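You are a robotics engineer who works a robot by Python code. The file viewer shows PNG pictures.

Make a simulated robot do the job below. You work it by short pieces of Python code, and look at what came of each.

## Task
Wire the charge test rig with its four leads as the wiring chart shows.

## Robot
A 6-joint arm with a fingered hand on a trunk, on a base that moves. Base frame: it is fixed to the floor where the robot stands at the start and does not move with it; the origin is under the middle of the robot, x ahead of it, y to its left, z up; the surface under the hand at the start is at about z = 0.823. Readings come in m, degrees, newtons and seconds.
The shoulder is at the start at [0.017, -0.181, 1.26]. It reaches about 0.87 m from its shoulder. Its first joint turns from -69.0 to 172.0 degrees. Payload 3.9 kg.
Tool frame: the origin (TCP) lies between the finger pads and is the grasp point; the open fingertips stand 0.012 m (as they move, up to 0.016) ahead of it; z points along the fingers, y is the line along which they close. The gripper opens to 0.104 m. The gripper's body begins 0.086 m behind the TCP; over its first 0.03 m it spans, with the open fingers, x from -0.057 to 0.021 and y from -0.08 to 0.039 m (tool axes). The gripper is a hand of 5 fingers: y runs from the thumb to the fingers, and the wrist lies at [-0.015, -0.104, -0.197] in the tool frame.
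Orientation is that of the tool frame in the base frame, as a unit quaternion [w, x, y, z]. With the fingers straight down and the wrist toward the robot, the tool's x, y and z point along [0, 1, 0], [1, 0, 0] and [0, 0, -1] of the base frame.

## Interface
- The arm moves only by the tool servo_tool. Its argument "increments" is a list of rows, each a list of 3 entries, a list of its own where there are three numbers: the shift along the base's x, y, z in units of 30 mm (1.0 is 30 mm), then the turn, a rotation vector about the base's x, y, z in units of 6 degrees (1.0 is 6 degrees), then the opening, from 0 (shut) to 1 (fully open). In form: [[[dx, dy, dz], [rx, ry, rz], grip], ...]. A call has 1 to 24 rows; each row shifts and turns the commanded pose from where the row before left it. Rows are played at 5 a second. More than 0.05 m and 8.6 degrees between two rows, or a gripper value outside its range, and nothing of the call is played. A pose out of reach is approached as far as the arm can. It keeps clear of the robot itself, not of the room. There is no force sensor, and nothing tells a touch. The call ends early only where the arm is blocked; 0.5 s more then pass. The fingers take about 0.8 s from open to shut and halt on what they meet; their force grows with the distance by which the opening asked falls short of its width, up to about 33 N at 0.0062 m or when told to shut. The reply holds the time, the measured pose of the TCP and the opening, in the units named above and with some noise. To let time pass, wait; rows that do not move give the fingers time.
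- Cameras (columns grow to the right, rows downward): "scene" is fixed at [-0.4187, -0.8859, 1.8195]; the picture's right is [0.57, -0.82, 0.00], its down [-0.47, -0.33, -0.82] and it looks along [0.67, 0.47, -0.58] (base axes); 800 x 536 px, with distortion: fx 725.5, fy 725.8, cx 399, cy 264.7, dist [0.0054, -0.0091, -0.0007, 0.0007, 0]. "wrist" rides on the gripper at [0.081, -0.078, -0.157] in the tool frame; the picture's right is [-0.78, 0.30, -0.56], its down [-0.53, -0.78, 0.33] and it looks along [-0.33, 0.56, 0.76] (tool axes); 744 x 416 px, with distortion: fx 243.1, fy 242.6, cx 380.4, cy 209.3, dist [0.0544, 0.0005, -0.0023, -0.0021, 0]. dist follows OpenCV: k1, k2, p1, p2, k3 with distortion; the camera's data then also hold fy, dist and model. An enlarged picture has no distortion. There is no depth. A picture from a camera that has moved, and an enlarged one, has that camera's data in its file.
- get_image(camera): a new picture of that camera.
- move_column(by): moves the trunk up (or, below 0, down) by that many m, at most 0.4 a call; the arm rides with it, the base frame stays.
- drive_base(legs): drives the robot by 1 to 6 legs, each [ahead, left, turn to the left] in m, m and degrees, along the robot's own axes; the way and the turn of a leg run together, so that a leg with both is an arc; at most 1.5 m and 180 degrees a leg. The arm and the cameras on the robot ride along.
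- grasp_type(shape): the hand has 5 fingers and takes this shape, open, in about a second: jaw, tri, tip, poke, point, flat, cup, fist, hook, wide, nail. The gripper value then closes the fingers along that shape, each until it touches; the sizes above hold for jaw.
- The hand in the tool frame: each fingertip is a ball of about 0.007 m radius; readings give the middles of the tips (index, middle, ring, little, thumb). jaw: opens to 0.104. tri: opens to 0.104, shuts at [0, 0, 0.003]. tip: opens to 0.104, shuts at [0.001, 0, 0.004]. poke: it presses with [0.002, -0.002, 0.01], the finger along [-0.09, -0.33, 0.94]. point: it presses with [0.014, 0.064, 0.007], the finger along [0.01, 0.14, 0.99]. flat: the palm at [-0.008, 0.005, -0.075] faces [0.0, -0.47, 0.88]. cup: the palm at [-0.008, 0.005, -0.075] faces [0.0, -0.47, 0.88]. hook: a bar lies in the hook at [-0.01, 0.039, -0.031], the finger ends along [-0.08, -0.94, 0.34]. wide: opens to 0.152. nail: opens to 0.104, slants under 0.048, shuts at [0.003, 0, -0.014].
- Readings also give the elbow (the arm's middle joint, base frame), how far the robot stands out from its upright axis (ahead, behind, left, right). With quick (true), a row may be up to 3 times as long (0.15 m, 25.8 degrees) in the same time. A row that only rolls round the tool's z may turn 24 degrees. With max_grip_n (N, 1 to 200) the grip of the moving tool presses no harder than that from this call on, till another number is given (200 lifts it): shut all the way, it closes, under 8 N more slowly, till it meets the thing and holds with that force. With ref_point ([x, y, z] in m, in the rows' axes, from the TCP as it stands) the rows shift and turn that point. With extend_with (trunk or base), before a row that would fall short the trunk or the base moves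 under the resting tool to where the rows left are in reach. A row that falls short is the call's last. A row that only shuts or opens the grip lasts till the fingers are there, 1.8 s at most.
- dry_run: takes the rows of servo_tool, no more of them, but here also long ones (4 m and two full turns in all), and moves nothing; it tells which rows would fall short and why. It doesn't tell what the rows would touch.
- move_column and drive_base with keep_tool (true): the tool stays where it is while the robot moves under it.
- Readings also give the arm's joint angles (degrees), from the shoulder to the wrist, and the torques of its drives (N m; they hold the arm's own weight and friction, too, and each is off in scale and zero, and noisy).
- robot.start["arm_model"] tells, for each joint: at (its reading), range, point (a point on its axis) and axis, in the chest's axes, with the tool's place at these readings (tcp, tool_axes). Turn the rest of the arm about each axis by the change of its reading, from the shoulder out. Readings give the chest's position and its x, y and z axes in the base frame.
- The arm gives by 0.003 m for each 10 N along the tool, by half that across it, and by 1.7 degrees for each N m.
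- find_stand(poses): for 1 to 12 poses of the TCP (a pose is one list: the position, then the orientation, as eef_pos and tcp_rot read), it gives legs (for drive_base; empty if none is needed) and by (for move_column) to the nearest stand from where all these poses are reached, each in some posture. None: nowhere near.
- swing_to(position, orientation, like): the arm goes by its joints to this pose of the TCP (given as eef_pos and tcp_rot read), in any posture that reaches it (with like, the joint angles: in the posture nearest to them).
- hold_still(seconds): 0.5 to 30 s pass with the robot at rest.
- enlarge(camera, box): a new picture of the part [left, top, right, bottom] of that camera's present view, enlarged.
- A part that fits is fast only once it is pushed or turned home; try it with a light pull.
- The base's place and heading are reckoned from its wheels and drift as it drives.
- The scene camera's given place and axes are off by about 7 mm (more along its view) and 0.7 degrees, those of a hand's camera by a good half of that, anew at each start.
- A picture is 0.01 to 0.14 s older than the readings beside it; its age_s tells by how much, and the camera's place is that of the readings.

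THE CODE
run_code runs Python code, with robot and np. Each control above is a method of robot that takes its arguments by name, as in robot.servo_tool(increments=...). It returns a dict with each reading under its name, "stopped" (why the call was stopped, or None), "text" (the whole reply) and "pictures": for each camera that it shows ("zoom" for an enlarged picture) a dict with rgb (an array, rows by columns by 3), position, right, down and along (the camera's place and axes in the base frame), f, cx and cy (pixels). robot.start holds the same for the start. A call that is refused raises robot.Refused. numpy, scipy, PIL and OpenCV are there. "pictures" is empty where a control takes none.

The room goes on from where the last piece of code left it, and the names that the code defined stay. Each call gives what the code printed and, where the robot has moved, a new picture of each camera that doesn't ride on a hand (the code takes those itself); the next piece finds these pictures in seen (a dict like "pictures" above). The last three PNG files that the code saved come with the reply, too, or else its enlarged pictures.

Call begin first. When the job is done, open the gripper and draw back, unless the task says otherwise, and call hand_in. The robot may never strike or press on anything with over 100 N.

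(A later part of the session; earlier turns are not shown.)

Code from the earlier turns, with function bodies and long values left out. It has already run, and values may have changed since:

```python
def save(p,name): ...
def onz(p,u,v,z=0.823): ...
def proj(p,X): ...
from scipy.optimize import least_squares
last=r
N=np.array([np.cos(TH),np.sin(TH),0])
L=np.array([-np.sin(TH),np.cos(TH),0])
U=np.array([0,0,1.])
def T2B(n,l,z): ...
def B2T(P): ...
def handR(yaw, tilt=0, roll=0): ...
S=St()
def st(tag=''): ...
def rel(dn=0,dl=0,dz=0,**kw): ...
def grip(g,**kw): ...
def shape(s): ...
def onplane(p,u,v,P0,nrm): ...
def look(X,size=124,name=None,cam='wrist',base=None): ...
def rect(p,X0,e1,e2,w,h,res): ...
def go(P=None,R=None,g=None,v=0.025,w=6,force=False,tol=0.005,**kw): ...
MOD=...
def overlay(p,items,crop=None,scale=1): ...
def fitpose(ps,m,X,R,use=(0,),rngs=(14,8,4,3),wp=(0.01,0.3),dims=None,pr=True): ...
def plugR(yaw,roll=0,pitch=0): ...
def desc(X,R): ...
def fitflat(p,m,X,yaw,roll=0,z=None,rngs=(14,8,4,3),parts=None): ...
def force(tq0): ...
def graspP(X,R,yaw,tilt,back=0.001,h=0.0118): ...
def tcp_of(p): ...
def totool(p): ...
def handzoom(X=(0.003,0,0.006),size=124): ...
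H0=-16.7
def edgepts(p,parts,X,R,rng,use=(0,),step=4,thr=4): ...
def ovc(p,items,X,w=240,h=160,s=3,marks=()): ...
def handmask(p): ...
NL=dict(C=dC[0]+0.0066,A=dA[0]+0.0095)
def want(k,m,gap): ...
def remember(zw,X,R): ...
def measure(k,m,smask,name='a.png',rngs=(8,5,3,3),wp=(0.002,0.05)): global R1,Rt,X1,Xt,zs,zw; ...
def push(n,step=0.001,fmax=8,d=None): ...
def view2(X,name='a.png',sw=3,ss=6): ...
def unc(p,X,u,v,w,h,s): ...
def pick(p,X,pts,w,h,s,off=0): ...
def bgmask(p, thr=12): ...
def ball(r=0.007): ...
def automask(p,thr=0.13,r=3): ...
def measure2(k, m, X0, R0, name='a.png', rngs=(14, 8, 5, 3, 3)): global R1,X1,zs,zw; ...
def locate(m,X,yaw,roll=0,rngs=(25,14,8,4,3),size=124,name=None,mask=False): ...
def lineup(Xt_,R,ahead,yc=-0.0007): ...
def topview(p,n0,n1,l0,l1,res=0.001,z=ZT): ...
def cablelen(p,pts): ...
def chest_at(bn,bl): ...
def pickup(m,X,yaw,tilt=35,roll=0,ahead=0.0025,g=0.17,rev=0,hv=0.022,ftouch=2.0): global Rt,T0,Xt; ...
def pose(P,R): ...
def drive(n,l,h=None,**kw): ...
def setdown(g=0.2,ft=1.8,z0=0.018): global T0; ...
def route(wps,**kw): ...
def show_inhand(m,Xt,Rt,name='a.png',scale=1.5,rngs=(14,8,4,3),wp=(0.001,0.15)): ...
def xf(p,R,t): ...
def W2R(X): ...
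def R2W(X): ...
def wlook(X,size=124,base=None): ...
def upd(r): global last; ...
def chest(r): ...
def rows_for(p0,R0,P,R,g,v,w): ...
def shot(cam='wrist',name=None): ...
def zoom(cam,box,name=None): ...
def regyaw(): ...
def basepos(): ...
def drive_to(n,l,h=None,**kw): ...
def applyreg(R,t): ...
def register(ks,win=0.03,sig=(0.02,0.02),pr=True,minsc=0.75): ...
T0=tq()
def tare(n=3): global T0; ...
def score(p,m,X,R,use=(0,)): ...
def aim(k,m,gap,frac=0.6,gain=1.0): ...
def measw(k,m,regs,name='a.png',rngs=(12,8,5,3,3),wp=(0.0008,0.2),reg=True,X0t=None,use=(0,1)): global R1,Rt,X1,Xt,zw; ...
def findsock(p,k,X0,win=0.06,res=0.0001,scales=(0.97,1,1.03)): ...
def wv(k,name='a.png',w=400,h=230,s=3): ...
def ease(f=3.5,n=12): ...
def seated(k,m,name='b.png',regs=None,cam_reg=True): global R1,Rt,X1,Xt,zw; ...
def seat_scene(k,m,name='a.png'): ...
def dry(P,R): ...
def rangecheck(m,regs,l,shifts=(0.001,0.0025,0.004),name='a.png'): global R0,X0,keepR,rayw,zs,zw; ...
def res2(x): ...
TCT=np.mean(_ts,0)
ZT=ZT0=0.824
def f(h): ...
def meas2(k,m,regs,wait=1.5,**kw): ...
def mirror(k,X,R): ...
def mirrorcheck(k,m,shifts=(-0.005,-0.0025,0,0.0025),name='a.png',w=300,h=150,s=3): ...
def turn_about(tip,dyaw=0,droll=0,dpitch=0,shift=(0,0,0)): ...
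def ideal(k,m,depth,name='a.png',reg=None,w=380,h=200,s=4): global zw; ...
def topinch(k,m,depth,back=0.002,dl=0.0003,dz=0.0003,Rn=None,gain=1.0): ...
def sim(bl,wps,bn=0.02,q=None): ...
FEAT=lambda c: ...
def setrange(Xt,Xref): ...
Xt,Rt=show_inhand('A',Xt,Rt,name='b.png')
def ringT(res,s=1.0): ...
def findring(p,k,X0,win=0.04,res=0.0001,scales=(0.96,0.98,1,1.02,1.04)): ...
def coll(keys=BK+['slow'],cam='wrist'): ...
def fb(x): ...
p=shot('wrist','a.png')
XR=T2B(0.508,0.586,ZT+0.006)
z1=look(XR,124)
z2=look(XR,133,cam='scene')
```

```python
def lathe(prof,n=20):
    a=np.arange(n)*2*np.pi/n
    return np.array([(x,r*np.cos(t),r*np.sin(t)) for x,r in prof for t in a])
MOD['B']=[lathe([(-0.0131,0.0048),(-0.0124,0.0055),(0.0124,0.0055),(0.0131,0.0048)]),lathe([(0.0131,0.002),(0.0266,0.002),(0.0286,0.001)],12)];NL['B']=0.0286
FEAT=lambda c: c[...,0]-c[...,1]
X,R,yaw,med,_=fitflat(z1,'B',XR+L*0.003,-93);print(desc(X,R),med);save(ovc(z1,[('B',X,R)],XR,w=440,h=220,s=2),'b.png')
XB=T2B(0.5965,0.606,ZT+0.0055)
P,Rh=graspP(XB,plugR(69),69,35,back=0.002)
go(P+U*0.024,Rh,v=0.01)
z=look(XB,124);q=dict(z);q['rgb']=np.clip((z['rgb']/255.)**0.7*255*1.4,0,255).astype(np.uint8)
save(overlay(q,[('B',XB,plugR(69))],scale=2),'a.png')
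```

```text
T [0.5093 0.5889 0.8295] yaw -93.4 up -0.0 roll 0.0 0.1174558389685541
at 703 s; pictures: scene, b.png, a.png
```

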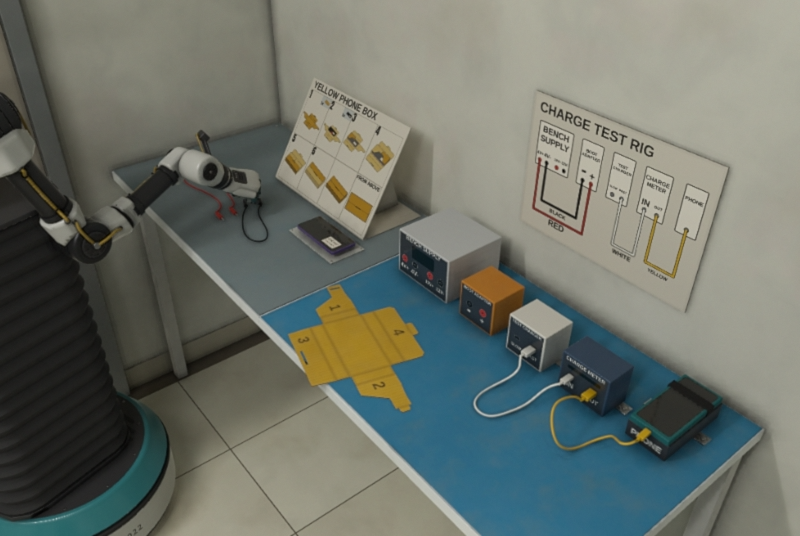

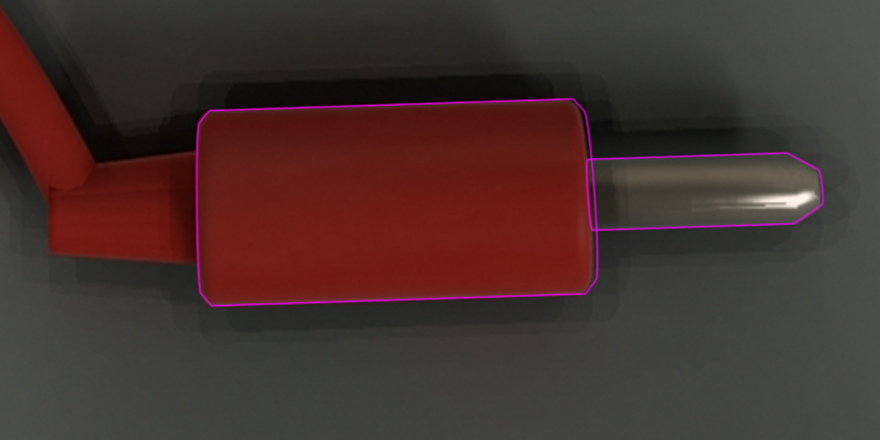

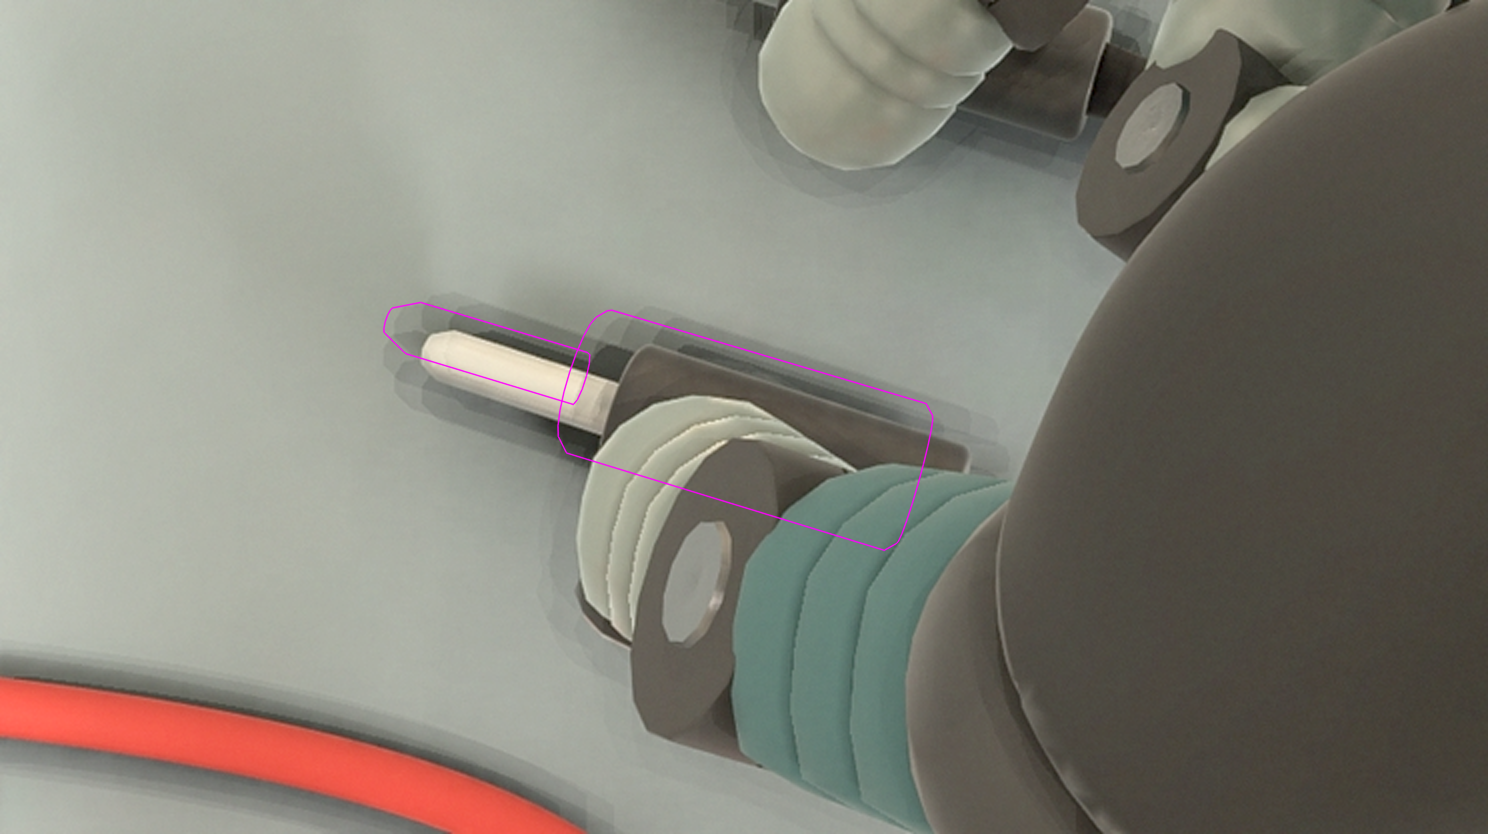

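```python
FB=lambda c: 400*(c[...,0]-c[...,1])/(c[...,0]+c[...,1]+8)
FR=lambda c: c[...,0]-c[...,1]
def bright(z,g=0.7,k=1.25):
    q=dict(z);q['rgb']=np.clip((z['rgb']/255.)**g*255*k,0,255).astype(np.uint8);return q
def fitflatB(p,X,yaw,z,rngs,use=(0,1)):
    parts=MOD['B'];o=p['position'];X=o+(X-o)*(z-o[2])/(X[2]-o[2]);x=np.array([X[0],X[1],yaw])
    for rng in rngs:
        e=edgepts(p,parts,np.r_[x[:2],z],plugR(x[2]),rng,use=use,step=3)
        V=np.array([parts[k][a]*(1-t)+parts[k][b]*t for k,a,b,t,q,n in e]);Q=np.array([o[4] for o in e]);Nn=np.array([o[5] for o in e])
        s=least_squares(lambda x:((proj(p,np.r_[x[:2],z]+V@plugR(x[2]).T)-Q)*Nn).sum(1),x,loss='cauchy',f_scale=max(1,rng/4),x_scale=[.001,.001,2]);x=s.x
    return np.r_[x[:2],z],plugR(x[2]),x[2],np.median(np.abs(s.fun))
_locate_usb=globals().get('_locate_usb',locate)
def locate(m,X,yaw,roll=0,rngs=(25,14,8,4,3),size=124,name=None,mask=False):
    if m!='B':return _locate_usb(m,X,yaw,roll,rngs,size,name,mask)
    z=look(X+U*0.003,size)
    if mask:z['mask']=handmask(z)
    X,R,yaw,med=fitflatB(z,X,yaw,ZT+0.0055,[min(r,14) for r in rngs])
    if name:save(overlay(bright(z),[(m,X,R)],scale=1.5),name)
    P_,R_=tcp_of(z);return X,R,yaw,R_.T@(X-P_),med
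def fromtip(z,tip,base,sc,h=0.0055):
    a=onz(z,tip[0]/sc,tip[1]/sc,ZT+h);b_=onz(z,base[0]/sc,base[1]/sc,ZT+h);d=(a-b_)/np.linalg.norm(a-b_);dT=B2T(d)
    return a-d*NL['B'],np.degrees(np.arctan2(dT[1],dT[0]))
FEAT=FB
XB,yawB=fromtip(z,(421,349),(610,407),2)
XB,RB,yawB,Xt,med=locate('B',XB,yawB,rngs=(8,4,3),mask=True,name='a.png');print(desc(XB,RB),med)
```

```text
T [0.5934 0.6035 0.8295] yaw 67.6 up -0.0 roll 0.0 0.13454633681877542
at 703 s; pictures: a.png
```

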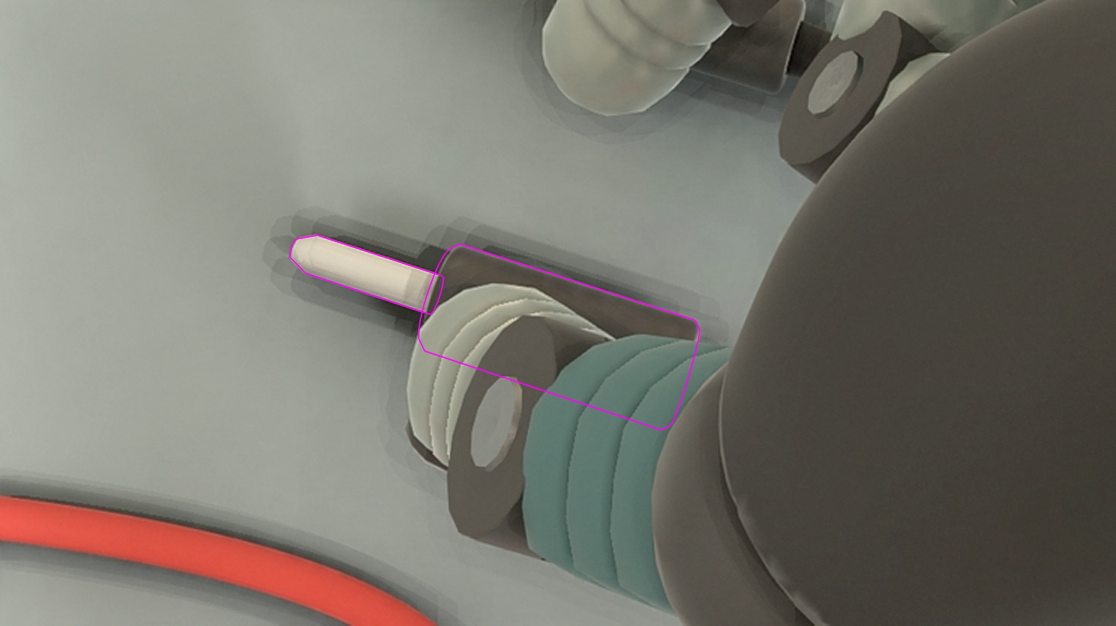

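```python
XB,RB,yawB=pickup('B',XB,yawB,tilt=35,g=0.21,hv=0.008,ahead=0.002)
```

```text
hover T [0.5925 0.6043 0.8295] yaw 67.8 up -0.0 roll 0.0 0.47
low T [0.5938 0.6033 0.8295] yaw 67.8 up -0.0 roll 0.0 0.58 corr [1.2 0.6 0. ]
touch 11.0 11.7 [0.6 1.1 2. ]
final [0.6 0.1 8. ] left [0.8 0.  0. ] 0.62
at 710 s; pictures: scene, c.png, a.png
```

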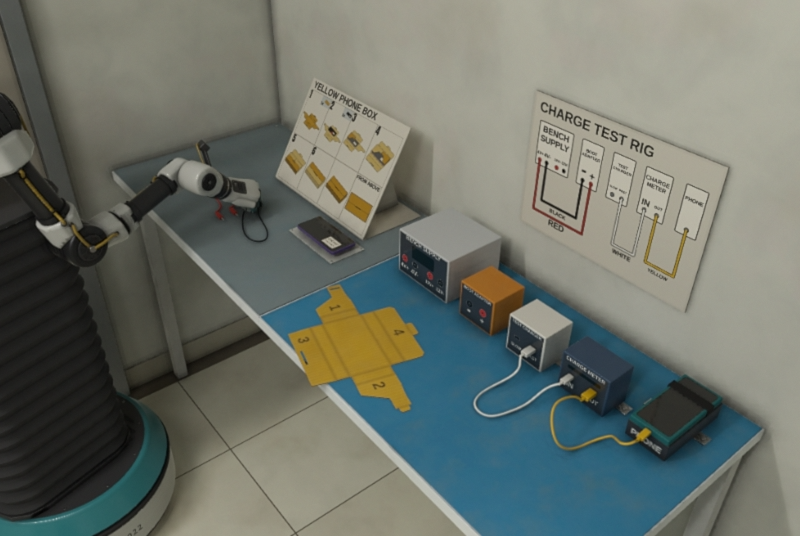

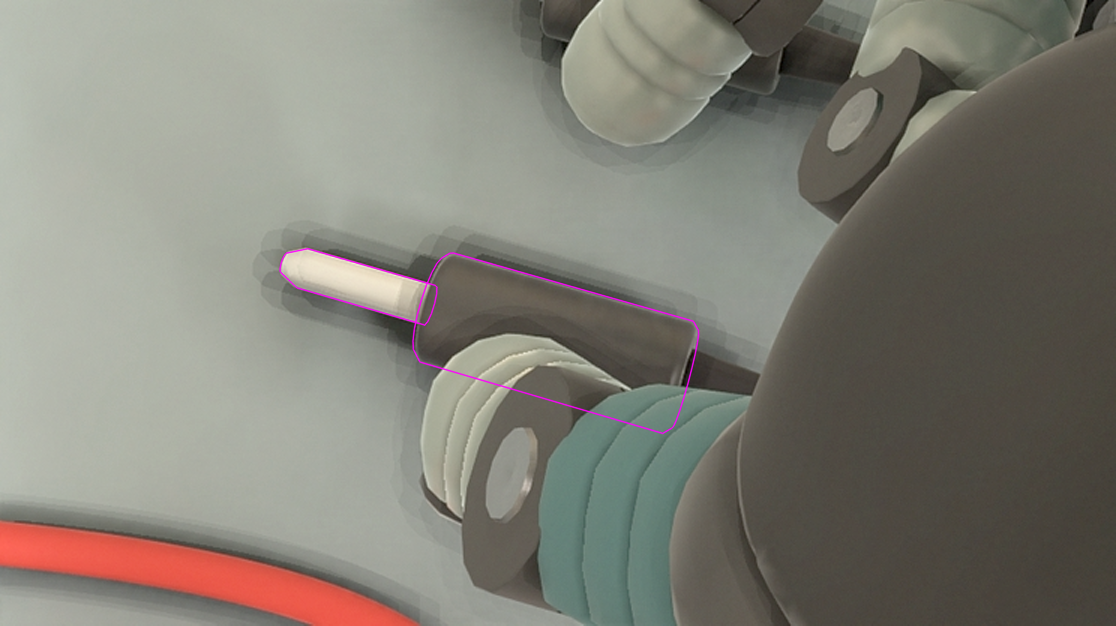

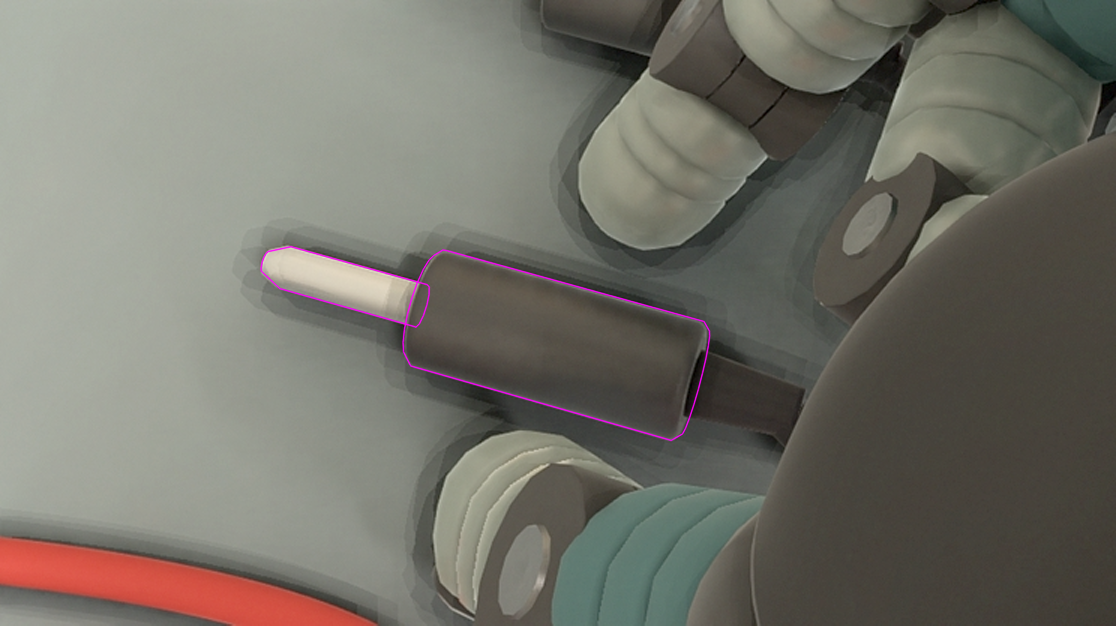

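```python
go(S.cp+T2B(0.0006,0,-0.0008));print(force(T0).round(1),(S.p[2]-ZT)*1000,last['fingertips'][0],last['fingertips'][4])
grip(0.0,max_grip_n=7);upd(robot.hold_still(seconds=0.6));print(force(T0).round(1),(S.p[2]-ZT)*1000)
def inhandB(name='a.png',rngs=(12,8,4,3),keep=True,wp=(0.001,0.15),pr=True):
    global Xt,Rt
    hz=handzoom((0.006,0,0.009));hzt=totool(hz);hzt['mask']=handmask(hz);X0=Xt.copy()
    Xt,Rt=fitpose([hzt],'B',Xt,Rt,rngs=rngs,wp=wp,use=(0,1),pr=False);dr=np.linalg.norm(Xt-TCT)-np.linalg.norm(X0-TCT)
    if keep:Xt=setrange(Xt,X0)
    print('in tool',(Xt*1000).round(1),'range',round(dr*1000,1),desc(S.p+S.R@Xt,S.R@Rt),last['grip_width'],last['fingertips'][0],last['fingertips'][4])
    if name:save(overlay(bright(hzt),[('B',Xt,Rt)],scale=1.5),name)
inhandB('b.png')
rel(dz=0.006,v=0.002);grip(0.0,max_grip_n=11);rel(dz=0.02,v=0.005);upd(robot.hold_still(seconds=0.6))
inhandB('a.png')
```

```text
[-2.2  0.6  4.9] 11.748808189003924 [0.0002, 0.0179, 0.0038] [0.0014, -0.0181, 0.003]
[-2.  -0.4  3.8] 11.948865361771087
in tool [2.3 0.6 8.6] range 0.3 T [0.5955 0.605  0.8302] yaw 65.7 up -10.7 roll -58.2 0.0011 [0.002, 0.0066, 0.0053] [0.0007, -0.012, 0.0028]
in tool [0.9 1.3 7.6] range -0.5 T [0.5951 0.6023 0.8542] yaw 63.2 up -16.3 roll -60.7 0.0 [0.0033, -0.003, 0.0018] [-0.0081, 0.0007, 0.0]
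at 716 s; pictures: scene, b.png, a.png
```

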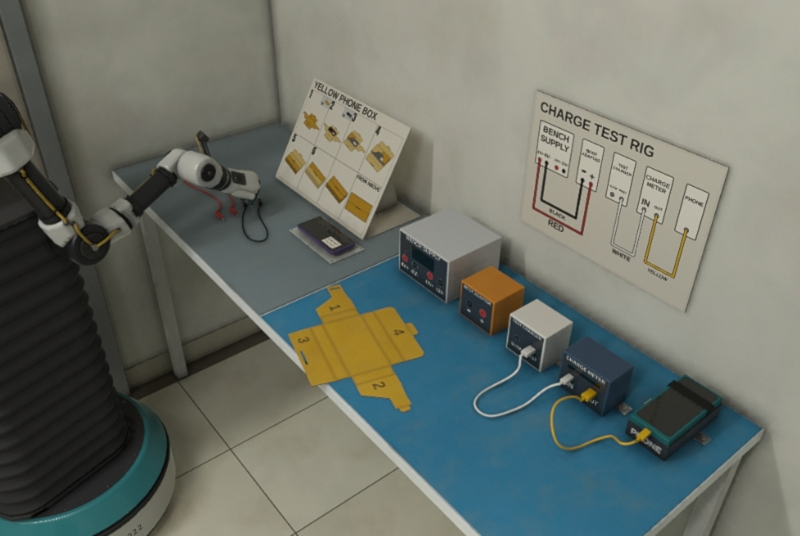

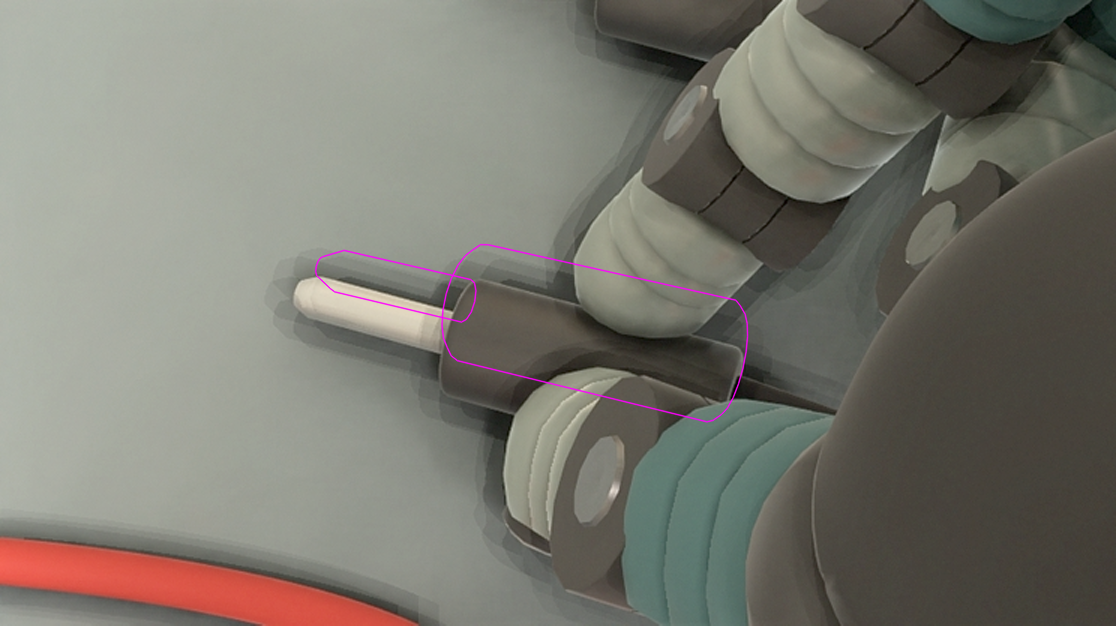

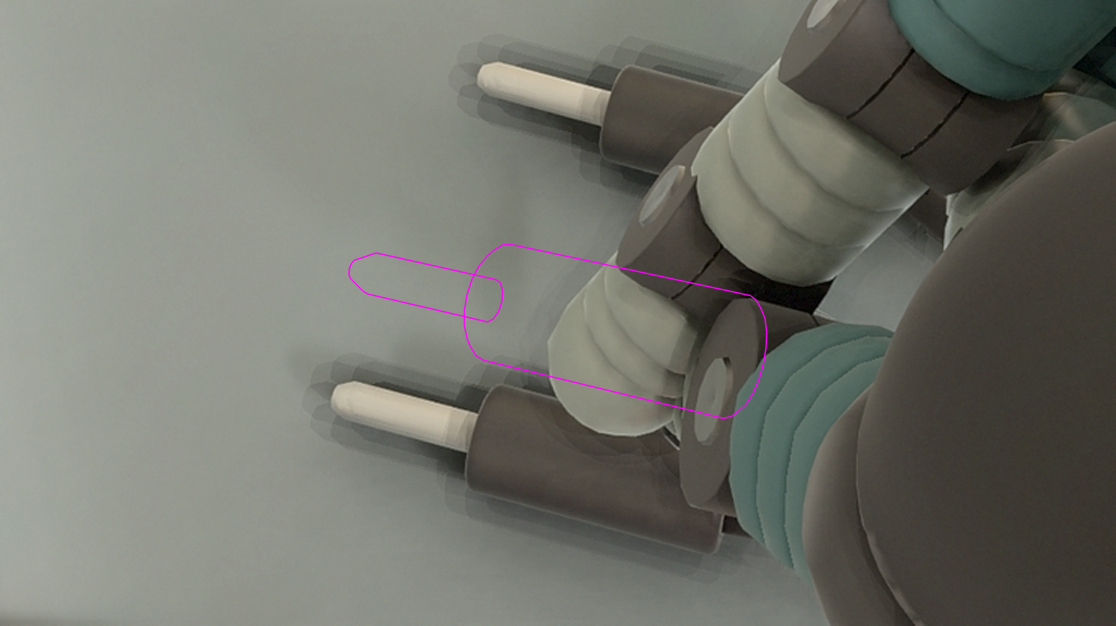

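```python
rel(dz=0.03,v=0.01)
go(T2B(0.585,0.60,0.89),handR(H0+68,15,0),g=0.3)
shape('nail');ims=[]
for g in(0.45,0.3,0.2,0.1):
    grip(g);upd(robot.hold_still(seconds=0.5));print(g,last['grip_width'],last['fingertips'])
    ims.append(handzoom((0.003,0,-0.005),size=160)['rgb'])
grip(0.2)
save(np.vstack([np.hstack(ims[:2]),np.hstack(ims[2:])]),'a.png');st()
```

```text
0.45 0.0446 [[0.0008, 0.0296, -0.0133], [-0.0087, -0.0039, -0.0469], [-0.0257, -0.007, -0.0545], [-0.0359, -0.0068, -0.0623], [0.001, -0.0311, -0.014]]
0.3 0.0323 [[0.002, 0.0235, -0.0137], [-0.0087, -0.0039, -0.0469], [-0.0257, -0.007, -0.0545], [-0.0364, -0.0081, -0.0609], [0.002, -0.0244, -0.0145]]
0.2 0.0201 [[0.0029, 0.018, -0.0131], [-0.0087, -0.0039, -0.0469], [-0.0257, -0.007, -0.0545], [-0.0374, -0.0077, -0.061], [0.0018, -0.0175, -0.015]]
0.1 0.0096 [[0.0042, 0.0114, -0.0142], [-0.0084, -0.0044, -0.0468], [-0.0246, -0.0068, -0.0558], [-0.0359, -0.0086, -0.0613], [0.0026, -0.0133, -0.0146]]
 T [0.5848 0.5998 0.8911] err [-0.2 -0.2  1.1] rot err [ 0. -0.  0.] w 0.0204 q [ 23.5  -5.3  92.7 -18.  -77.2  41.8] elb [0.15 0.57 0.97] t 729.8
at 730 s; pictures: scene, a.png
```

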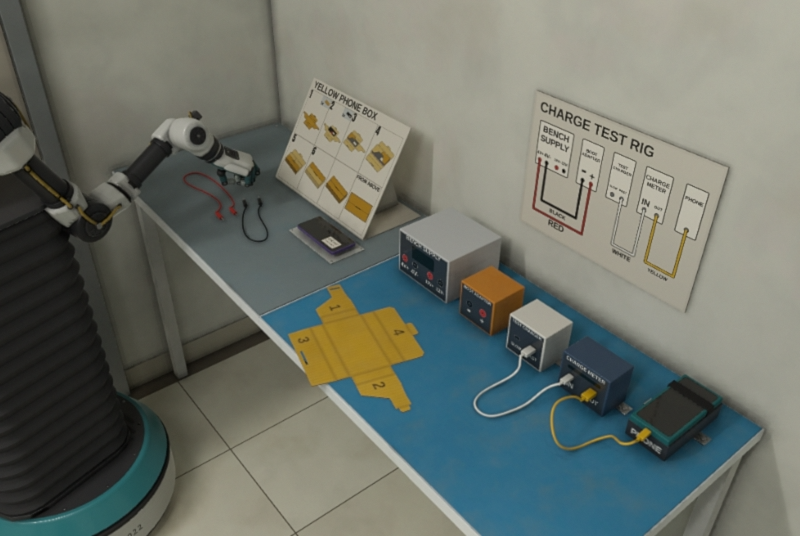

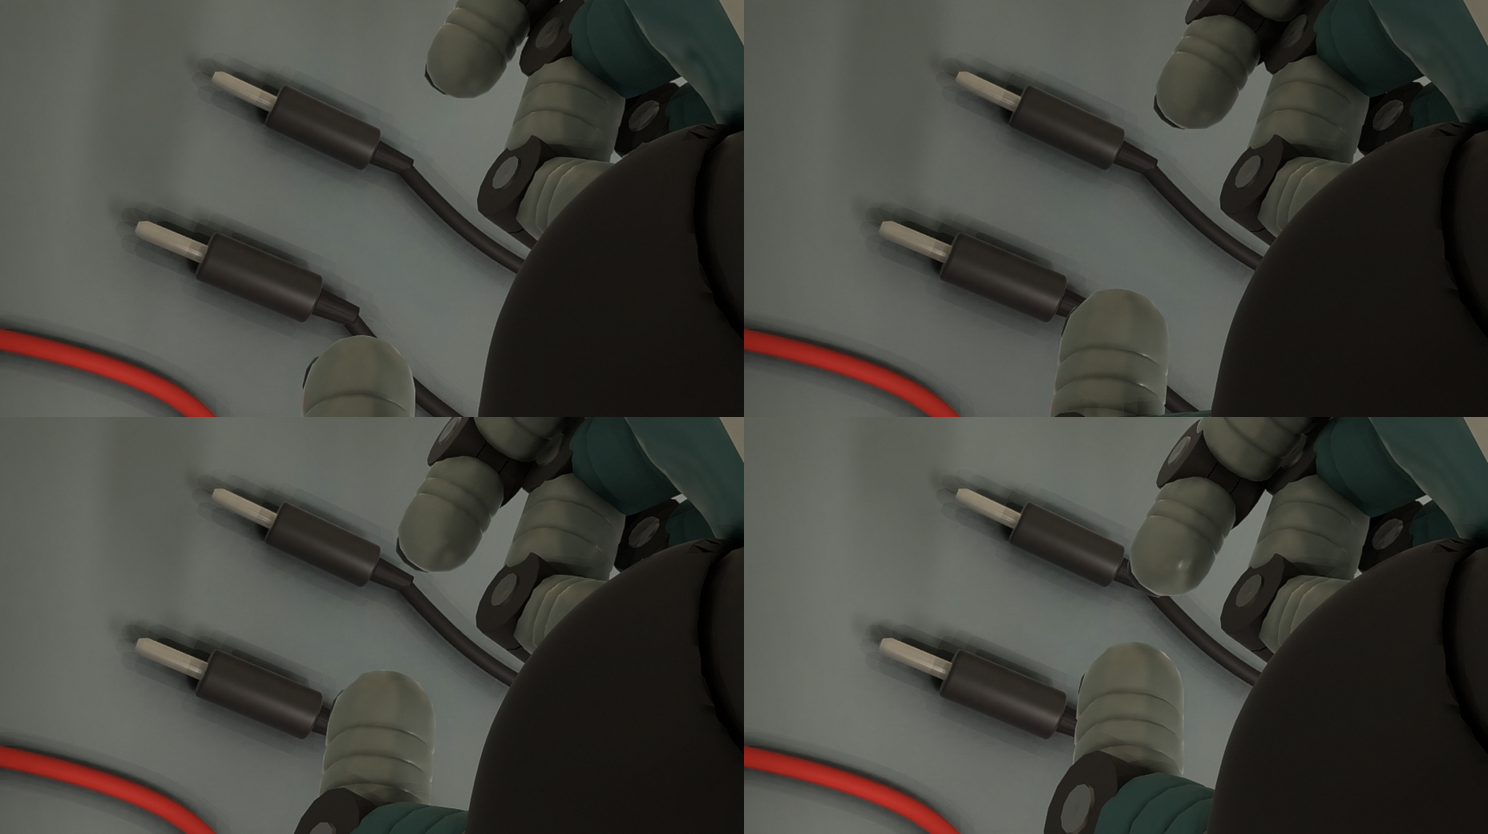

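```python
NAILP=np.array([0.003,0.0,-0.014])
def nailpose(X,yaw,tilt,back,h,rev=0):
    Rh=handR(H0+yaw+rev,tilt);P=X-plugR(yaw)[:,0]*back;P[2]=ZT+h;return P-Rh@NAILP,Rh
def tiph(): return (S.p+S.R@NAILP)[2]-ZT
def pickupN(X,yaw,tilt=15,back=0.002,g=0.21,rev=0,ft=2.5,hv=0.024):
    global Xt,Rt
    if abs(S.g-g)>1e-6:grip(g)
    P,Rh=nailpose(X,yaw,tilt,back,hv,rev);go(P,Rh,v=0.012)
    for h,nm in((0.014,'c.png'),(0.012,'b.png')):
        X,R,yaw,Xt,med=locate('B',X,yaw,rngs=(14,10,6,4,3),name=nm)
        d=S.cR@(Xt-NAILP)-R[:,0]*back;d[2]=h-tiph();print(desc(X,R),round(med,2),'corr',(B2T(d)*1000).round(1))
        if np.linalg.norm(d[:2])>0.006:raise Exception('check')
        Rn=handR(H0+yaw+rev,tilt);go(S.cp+d+S.cR@NAILP-Rn@NAILP,Rn,v=0.004)
    tare()
    for i in range(12):
        rel(dz=-0.0009);F=force(T0)
        if F[2]>ft and tiph()<0.0105 or F[2]>5:break
    print('touch',round((S.cp+S.cR@NAILP)[2]*1000-ZT*1000,1),round(tiph()*1000,1),F.round(1))
    X,R,yaw,Xt,med=locate('B',X,yaw,rngs=(12,8,4,3),name='a.png');Rt=S.R.T@R
    d=S.cR@(Xt-NAILP)-R[:,0]*back;print('final',(Xt*1000).round(1),'left',(B2T(d)*1000).round(1),round(med,2))
    return X,R,yaw
z=handzoom((0.003,0,-0.005),size=160) if False else look(XB,124)
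XB,RB,yawB,_,med=locate('B',XB+T2B(-0.002,0.001,0),yawB,rngs=(14,14,8,4,3),name='a.png');print(desc(XB,RB),med)
```

```text
T [0.5915 0.6049 0.8295] yaw 69.6 up -0.0 roll 0.0 0.5673774724651572
at 730 s; pictures: a.png
```

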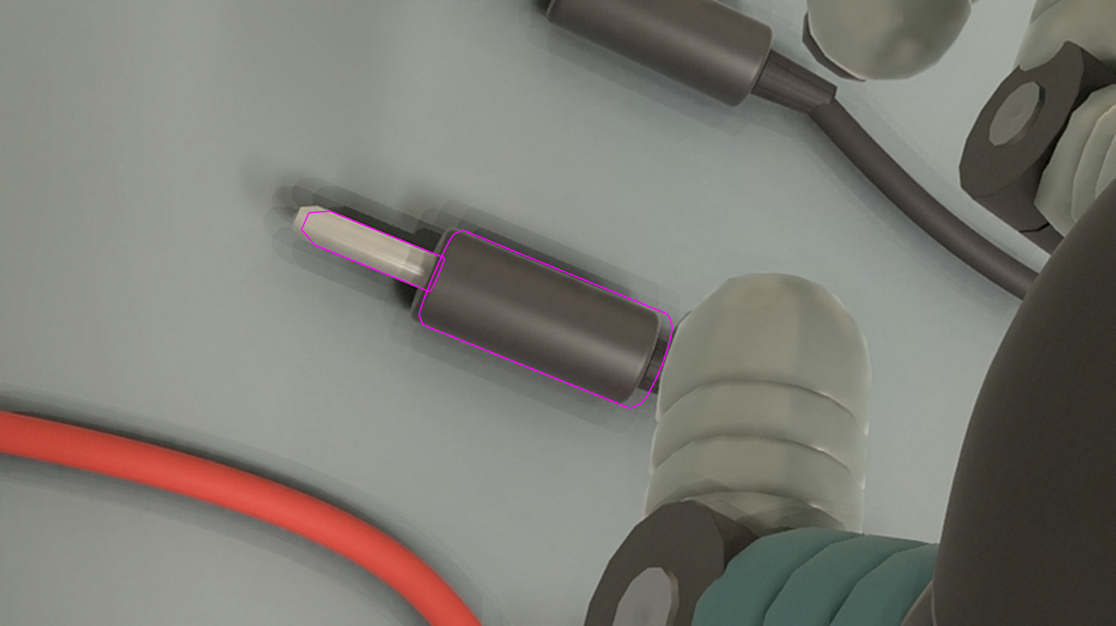

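```python
XB=XB+RB[:,0]*0.001
print(dry(*nailpose(XB,yawB,15,0.002,0.005)))
XB,RB,yawB=pickupN(XB,yawB)
```

```text
every row is in reach
True
T [0.5913 0.6047 0.8295] yaw 69.6 up -0.0 roll 0.0 0.48 corr [ 1.2 -0.9 -9.7]
T [0.5923 0.6056 0.8295] yaw 69.6 up -0.0 roll 0.0 0.49 corr [-0.3 -0.7 -2. ]
touch 7.9 12.3 [-1.8 -0.   6.3]
final [ 4.3 -0.5 -8.5] left [-0.2  0.8 -4.9] 0.42
at 736 s; pictures: scene, c.png, b.png, a.png
```

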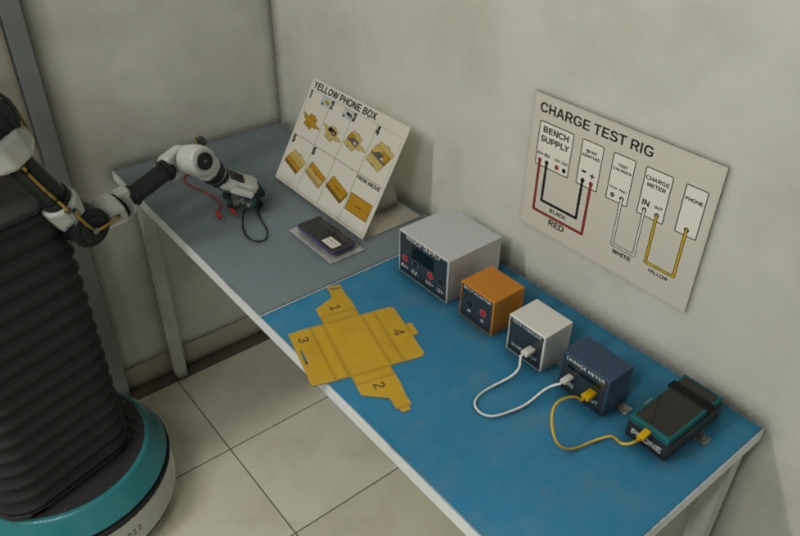

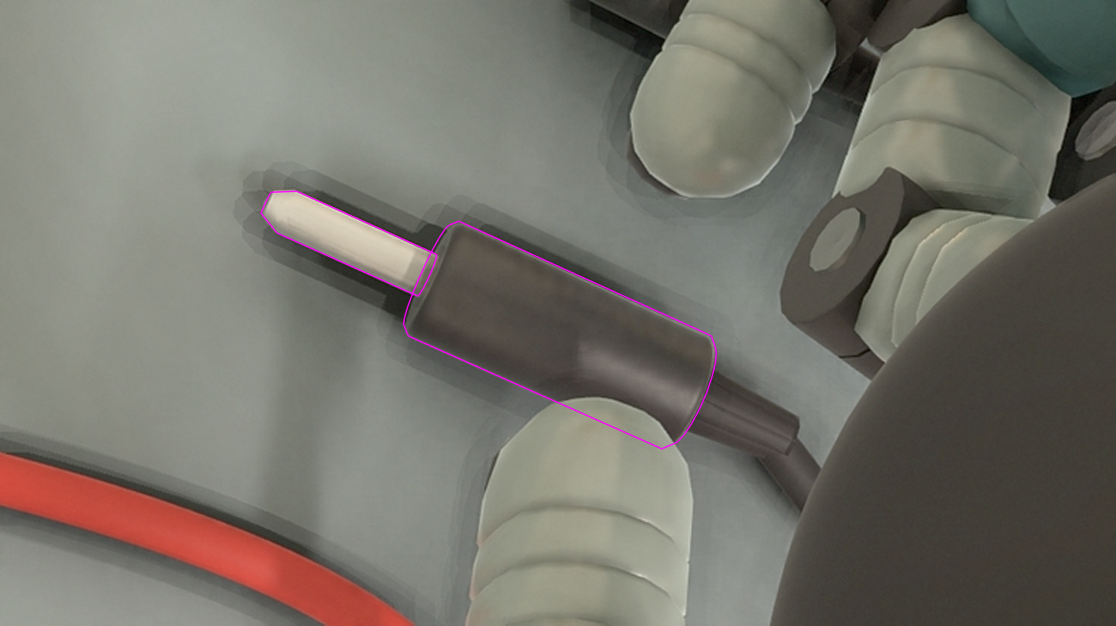

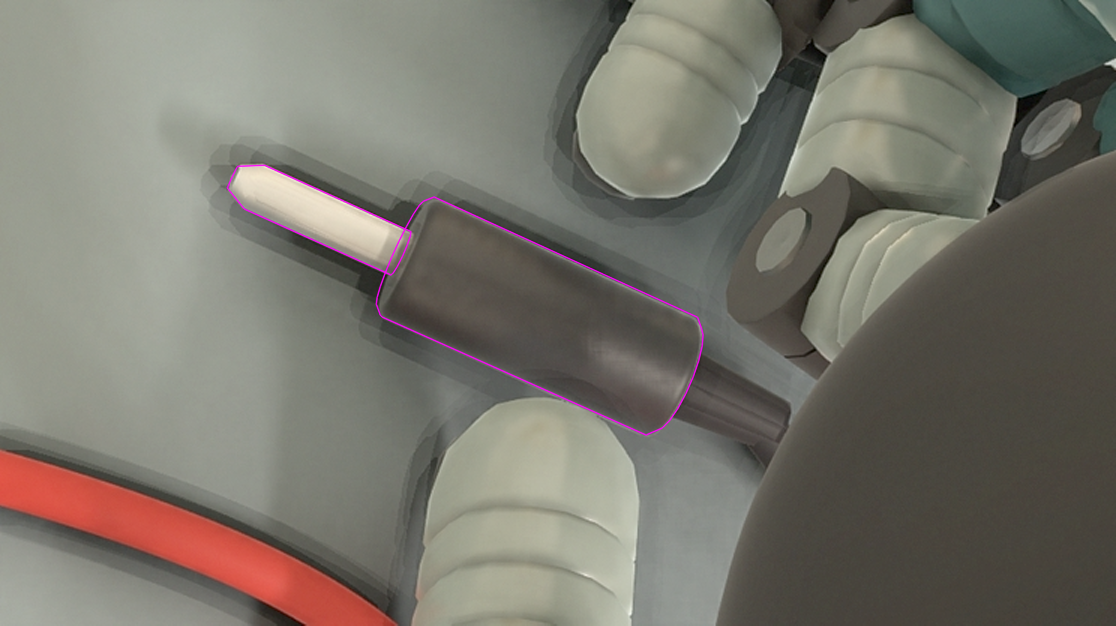

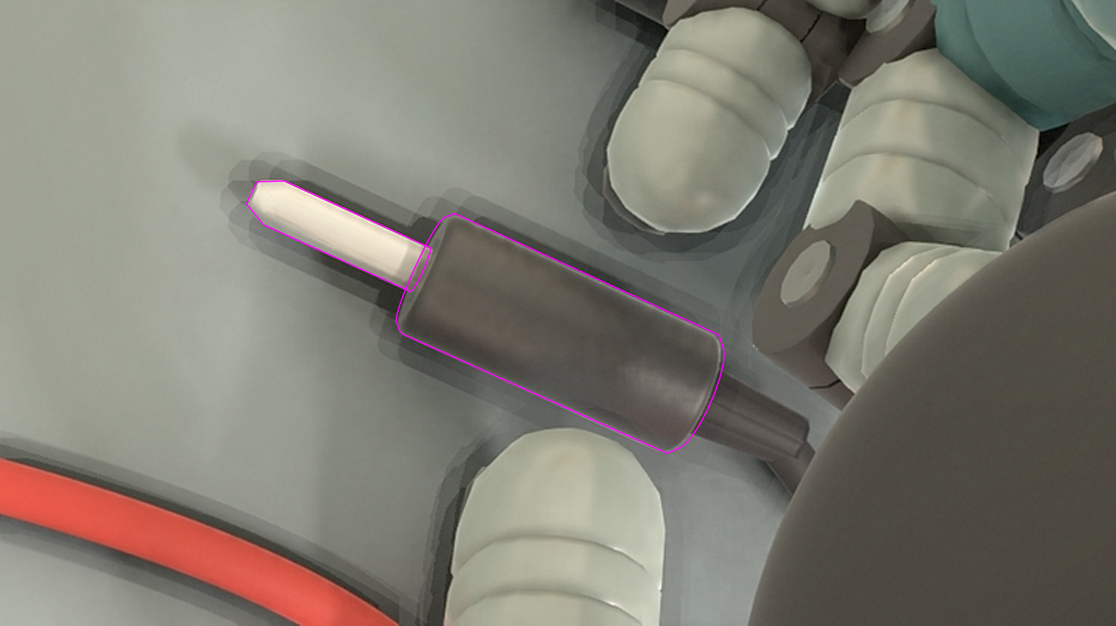

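```python
print(last['fingertips']);z=look(XB,100,cam='scene');save(ovc(bright(z),[('B',XB,RB)],XB,w=300,h=220,s=4),'a.png')
z=look(XB+N*0.02,200);save(overlay(bright(z),[],scale=1.5),'b.png')
```

```text
[[0.0027, 0.0182, -0.0134], [-0.0084, -0.0044, -0.0468], [-0.0246, -0.0068, -0.0558], [-0.0359, -0.0086, -0.0613], [0.0026, -0.019, -0.015]]
at 736 s; pictures: a.png, b.png
```

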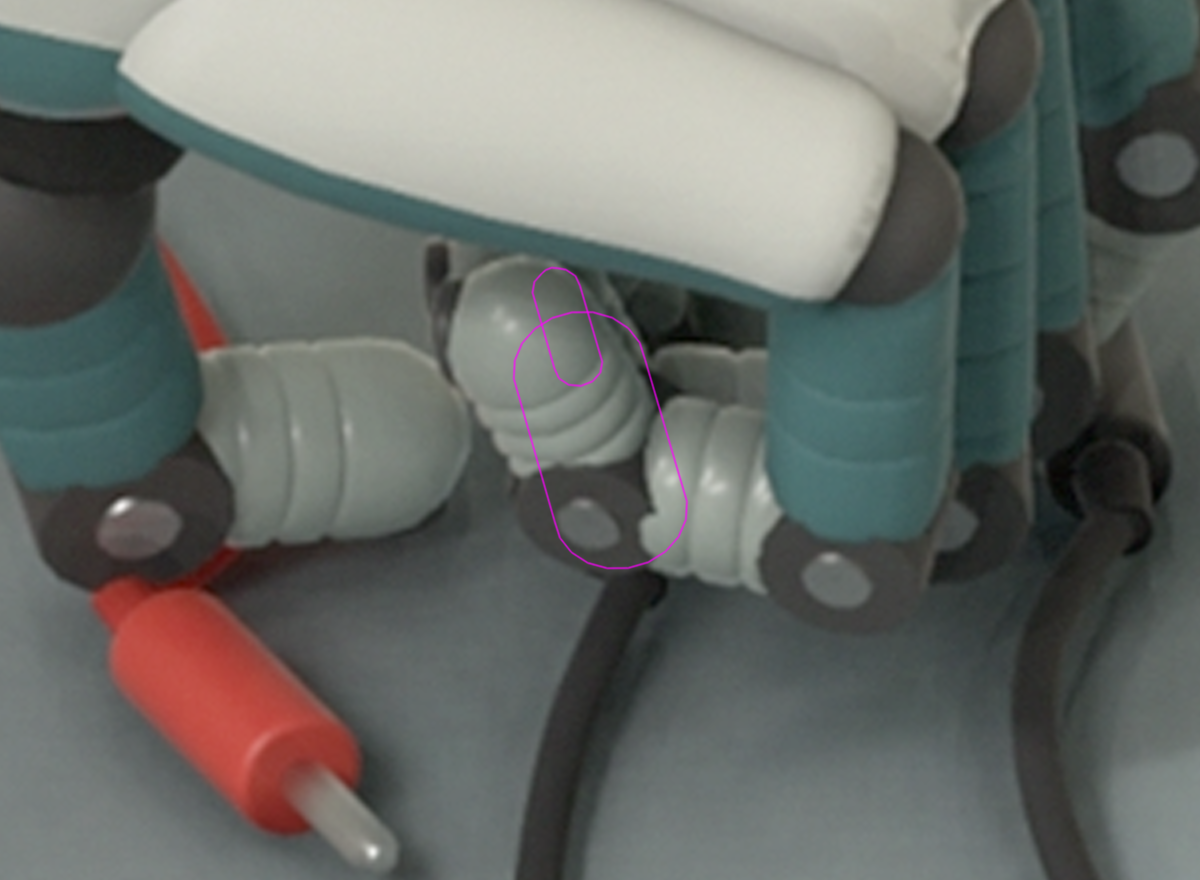

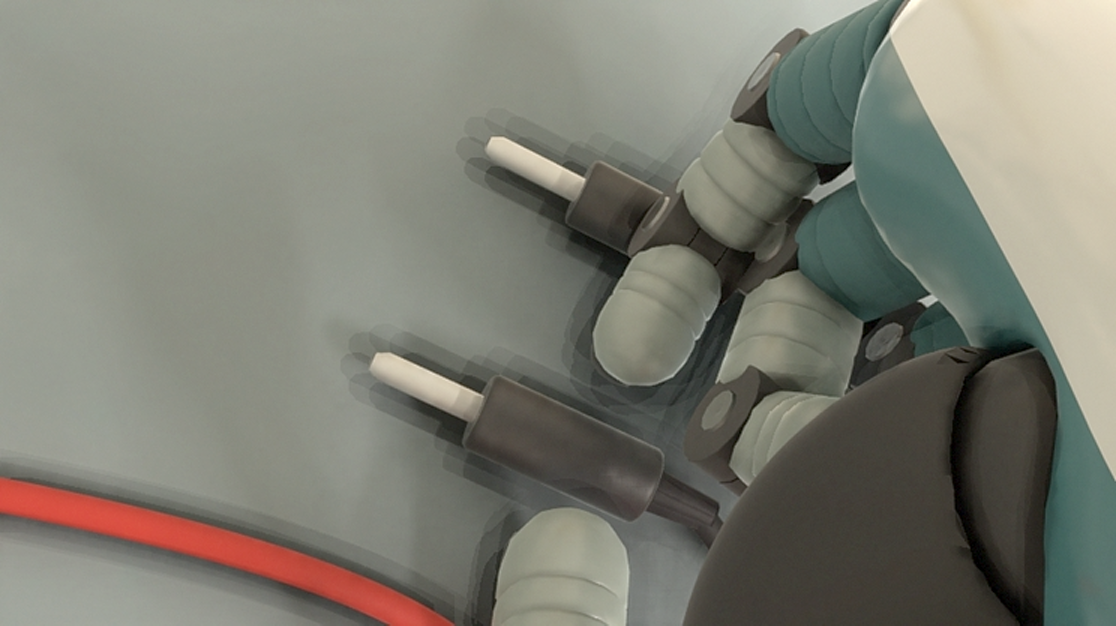

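```python
zs=look(XB,100,cam='scene');uv0=proj(zs,XB)
def scpix(x,y): return uv0+(np.array([x,y])-[600,440])/4
Xj=onplane(zs,*scpix(135,527),S.p+S.R@[-0.004,0,0],S.R[:,0]);print('thumb IP',(S.R.T@(Xj-S.p)*1000).round(1),B2T(Xj).round(4),(Xj[2]-ZT)*1000)
Xj=onplane(zs,*scpix(380,440),S.p+S.R@[0.003,0,0],S.R[:,0]);print('thumb tip',(S.R.T@(Xj-S.p)*1000).round(1),B2T(Xj).round(4),(Xj[2]-ZT)*1000)
for nm,uv in(('idx DIP',(655,215)),('idx PIP',(765,75))):
    Xj=onplane(z,uv[0]/1.5,uv[1]/1.5,S.p+S.R@[0.011,0,0],S.R[:,0]);print(nm,(S.R.T@(Xj-S.p)*1000).round(1),B2T(Xj).round(4),(Xj[2]-ZT)*1000)
Xj=onplane(z,718/1.5,410/1.5,S.p+S.R@[-0.002,0,0],S.R[:,0]);print('mid DIP',(S.R.T@(Xj-S.p)*1000).round(1),(Xj[2]-ZT)*1000)
print(B2T(onz(zs,*scpix(150,620),ZT+0.0055)),B2T(XB))
```

```text
thumb IP [ -4.  -38.7 -12.6] [0.5524 0.6106 0.8325] 8.518193271645046
thumb tip [  3.  -17.4 -11.3] [0.5748 0.6098 0.8334] 9.374716987172516
idx DIP [ 11.   28.1 -25.2] [0.6186 0.5976 0.8495] 25.485614477563146
idx PIP [ 11.   44.3 -42.2] [0.632  0.5879 0.8662] 42.21186026148504
mid DIP [ -2.    2.5 -32.9] 29.216333315364885
[0.5484 0.601  0.8295] [0.5922 0.6048 0.8295]
at 736 s; pictures: 1841_zoom.png
```

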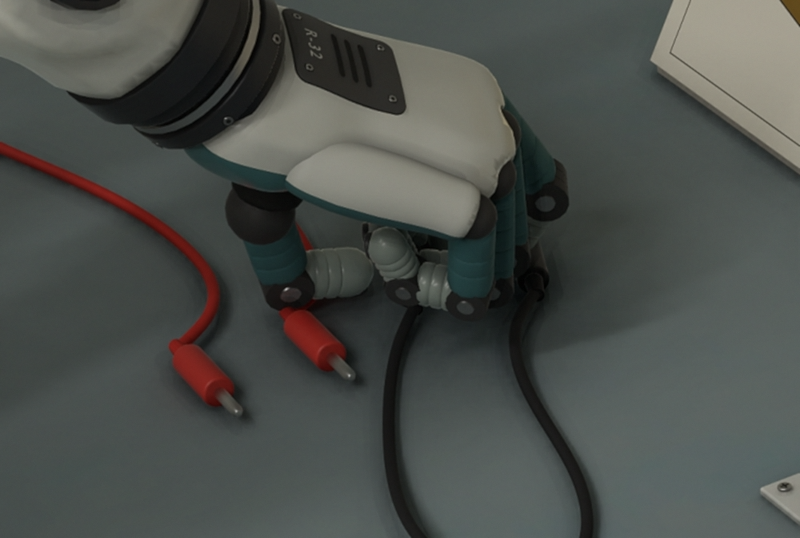

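```python
rel(dz=0.01,v=0.003);rel(dz=0.04,v=0.01)
c,C=chest(last);b,h0=basepos();print(b)
q=sim(b[1],[(0.59,0.6,0.87,70,15,0),(0.509,0.589,0.87,87,15,0),(0.509,0.589,0.815,87,15,0),(0.509,0.589,0.86,87,15,0),(0.49,0.45,0.86,130,15,0),(0.48,0.36,0.86,170,15,0),(0.48,0.36,0.815,170,15,0),(0.48,0.36,0.87,170,15,0),(0.52,0.42,0.87,110,15,0),(0.52,0.42,0.87,50,15,0),(0.48,0.36,0.87,-10,15,0),(0.48,0.36,0.815,-10,15,0)],bn=b[0])
print(dry(*nailpose(T2B(0.509,0.589,0.83),-93.4,15,0,0.007,180)))
print(dry(*nailpose(T2B(0.509,0.589,0.83),-93.4,20,0,0.007,180)))
ps=shot('scene');save(topview(ps,0.3,0.8,-0.4,0.7,res=0.0008),'a.png')
```

```text
[-0.0313  0.6545]
(0.59, 0.6, 0.87, 70, 15, 0) OK [ 23.  -4.   0.  89. -15. -73.  41.] [0.18 0.55 0.96]
(0.509, 0.589, 0.87, 87, 15, 0) OK [ 10.  -0.   0. 110.  -0. -79.  24.] [0.11 0.51 0.94]
(0.509, 0.589, 0.815, 87, 15, 0) OK [  7.  -0.   0. 103.  -0. -69.  24.] [0.1  0.5  0.93]
(0.509, 0.589, 0.86, 87, 15, 0) OK [  9.  -0.   0. 109.  -0. -77.  24.] [0.11 0.51 0.94]
(0.49, 0.45, 0.86, 130, 15, 0) OK [  4.  46.   0. 103.  69. -68. -11.] [0.14 0.27 1.03]
(0.48, 0.36, 0.86, 170, 15, 0) OK [  23.   46.    0.   74.   83. -100.  -63.] [0.21 0.29 1.06]
(0.48, 0.36, 0.815, 170, 15, 0) OK [ 24.  42.   0.  66.  77. -98. -70.] [0.22 0.31 1.04]
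(0.48, 0.36, 0.87, 170, 15, 0) OK [  23.   47.    0.   75.   84. -100.  -62.] [0.21 0.28 1.06]
(0.52, 0.42, 0.87, 110, 15, 0) OK [  1.  48.   0. 104.  57. -61.  10.] [0.14 0.26 1.04]
(0.52, 0.42, 0.87, 50, 15, 0) OK [  3.  21.   0. 109.  -5. -81.  66.] [0.11 0.38 0.95]
(0.48, 0.36, 0.87, -10, 15, 0) OK [  12.   14.    0.   98.  -28. -110.  109.] [0.15 0.44 0.95]
(0.48, 0.36, 0.815, -10, 15, 0) OK [  10.   12.    0.   90.  -28. -102.  114.] [0.13 0.44 0.94]
every row is in reach
True
every row is in reach
True
at 739 s; pictures: scene, a.png
```

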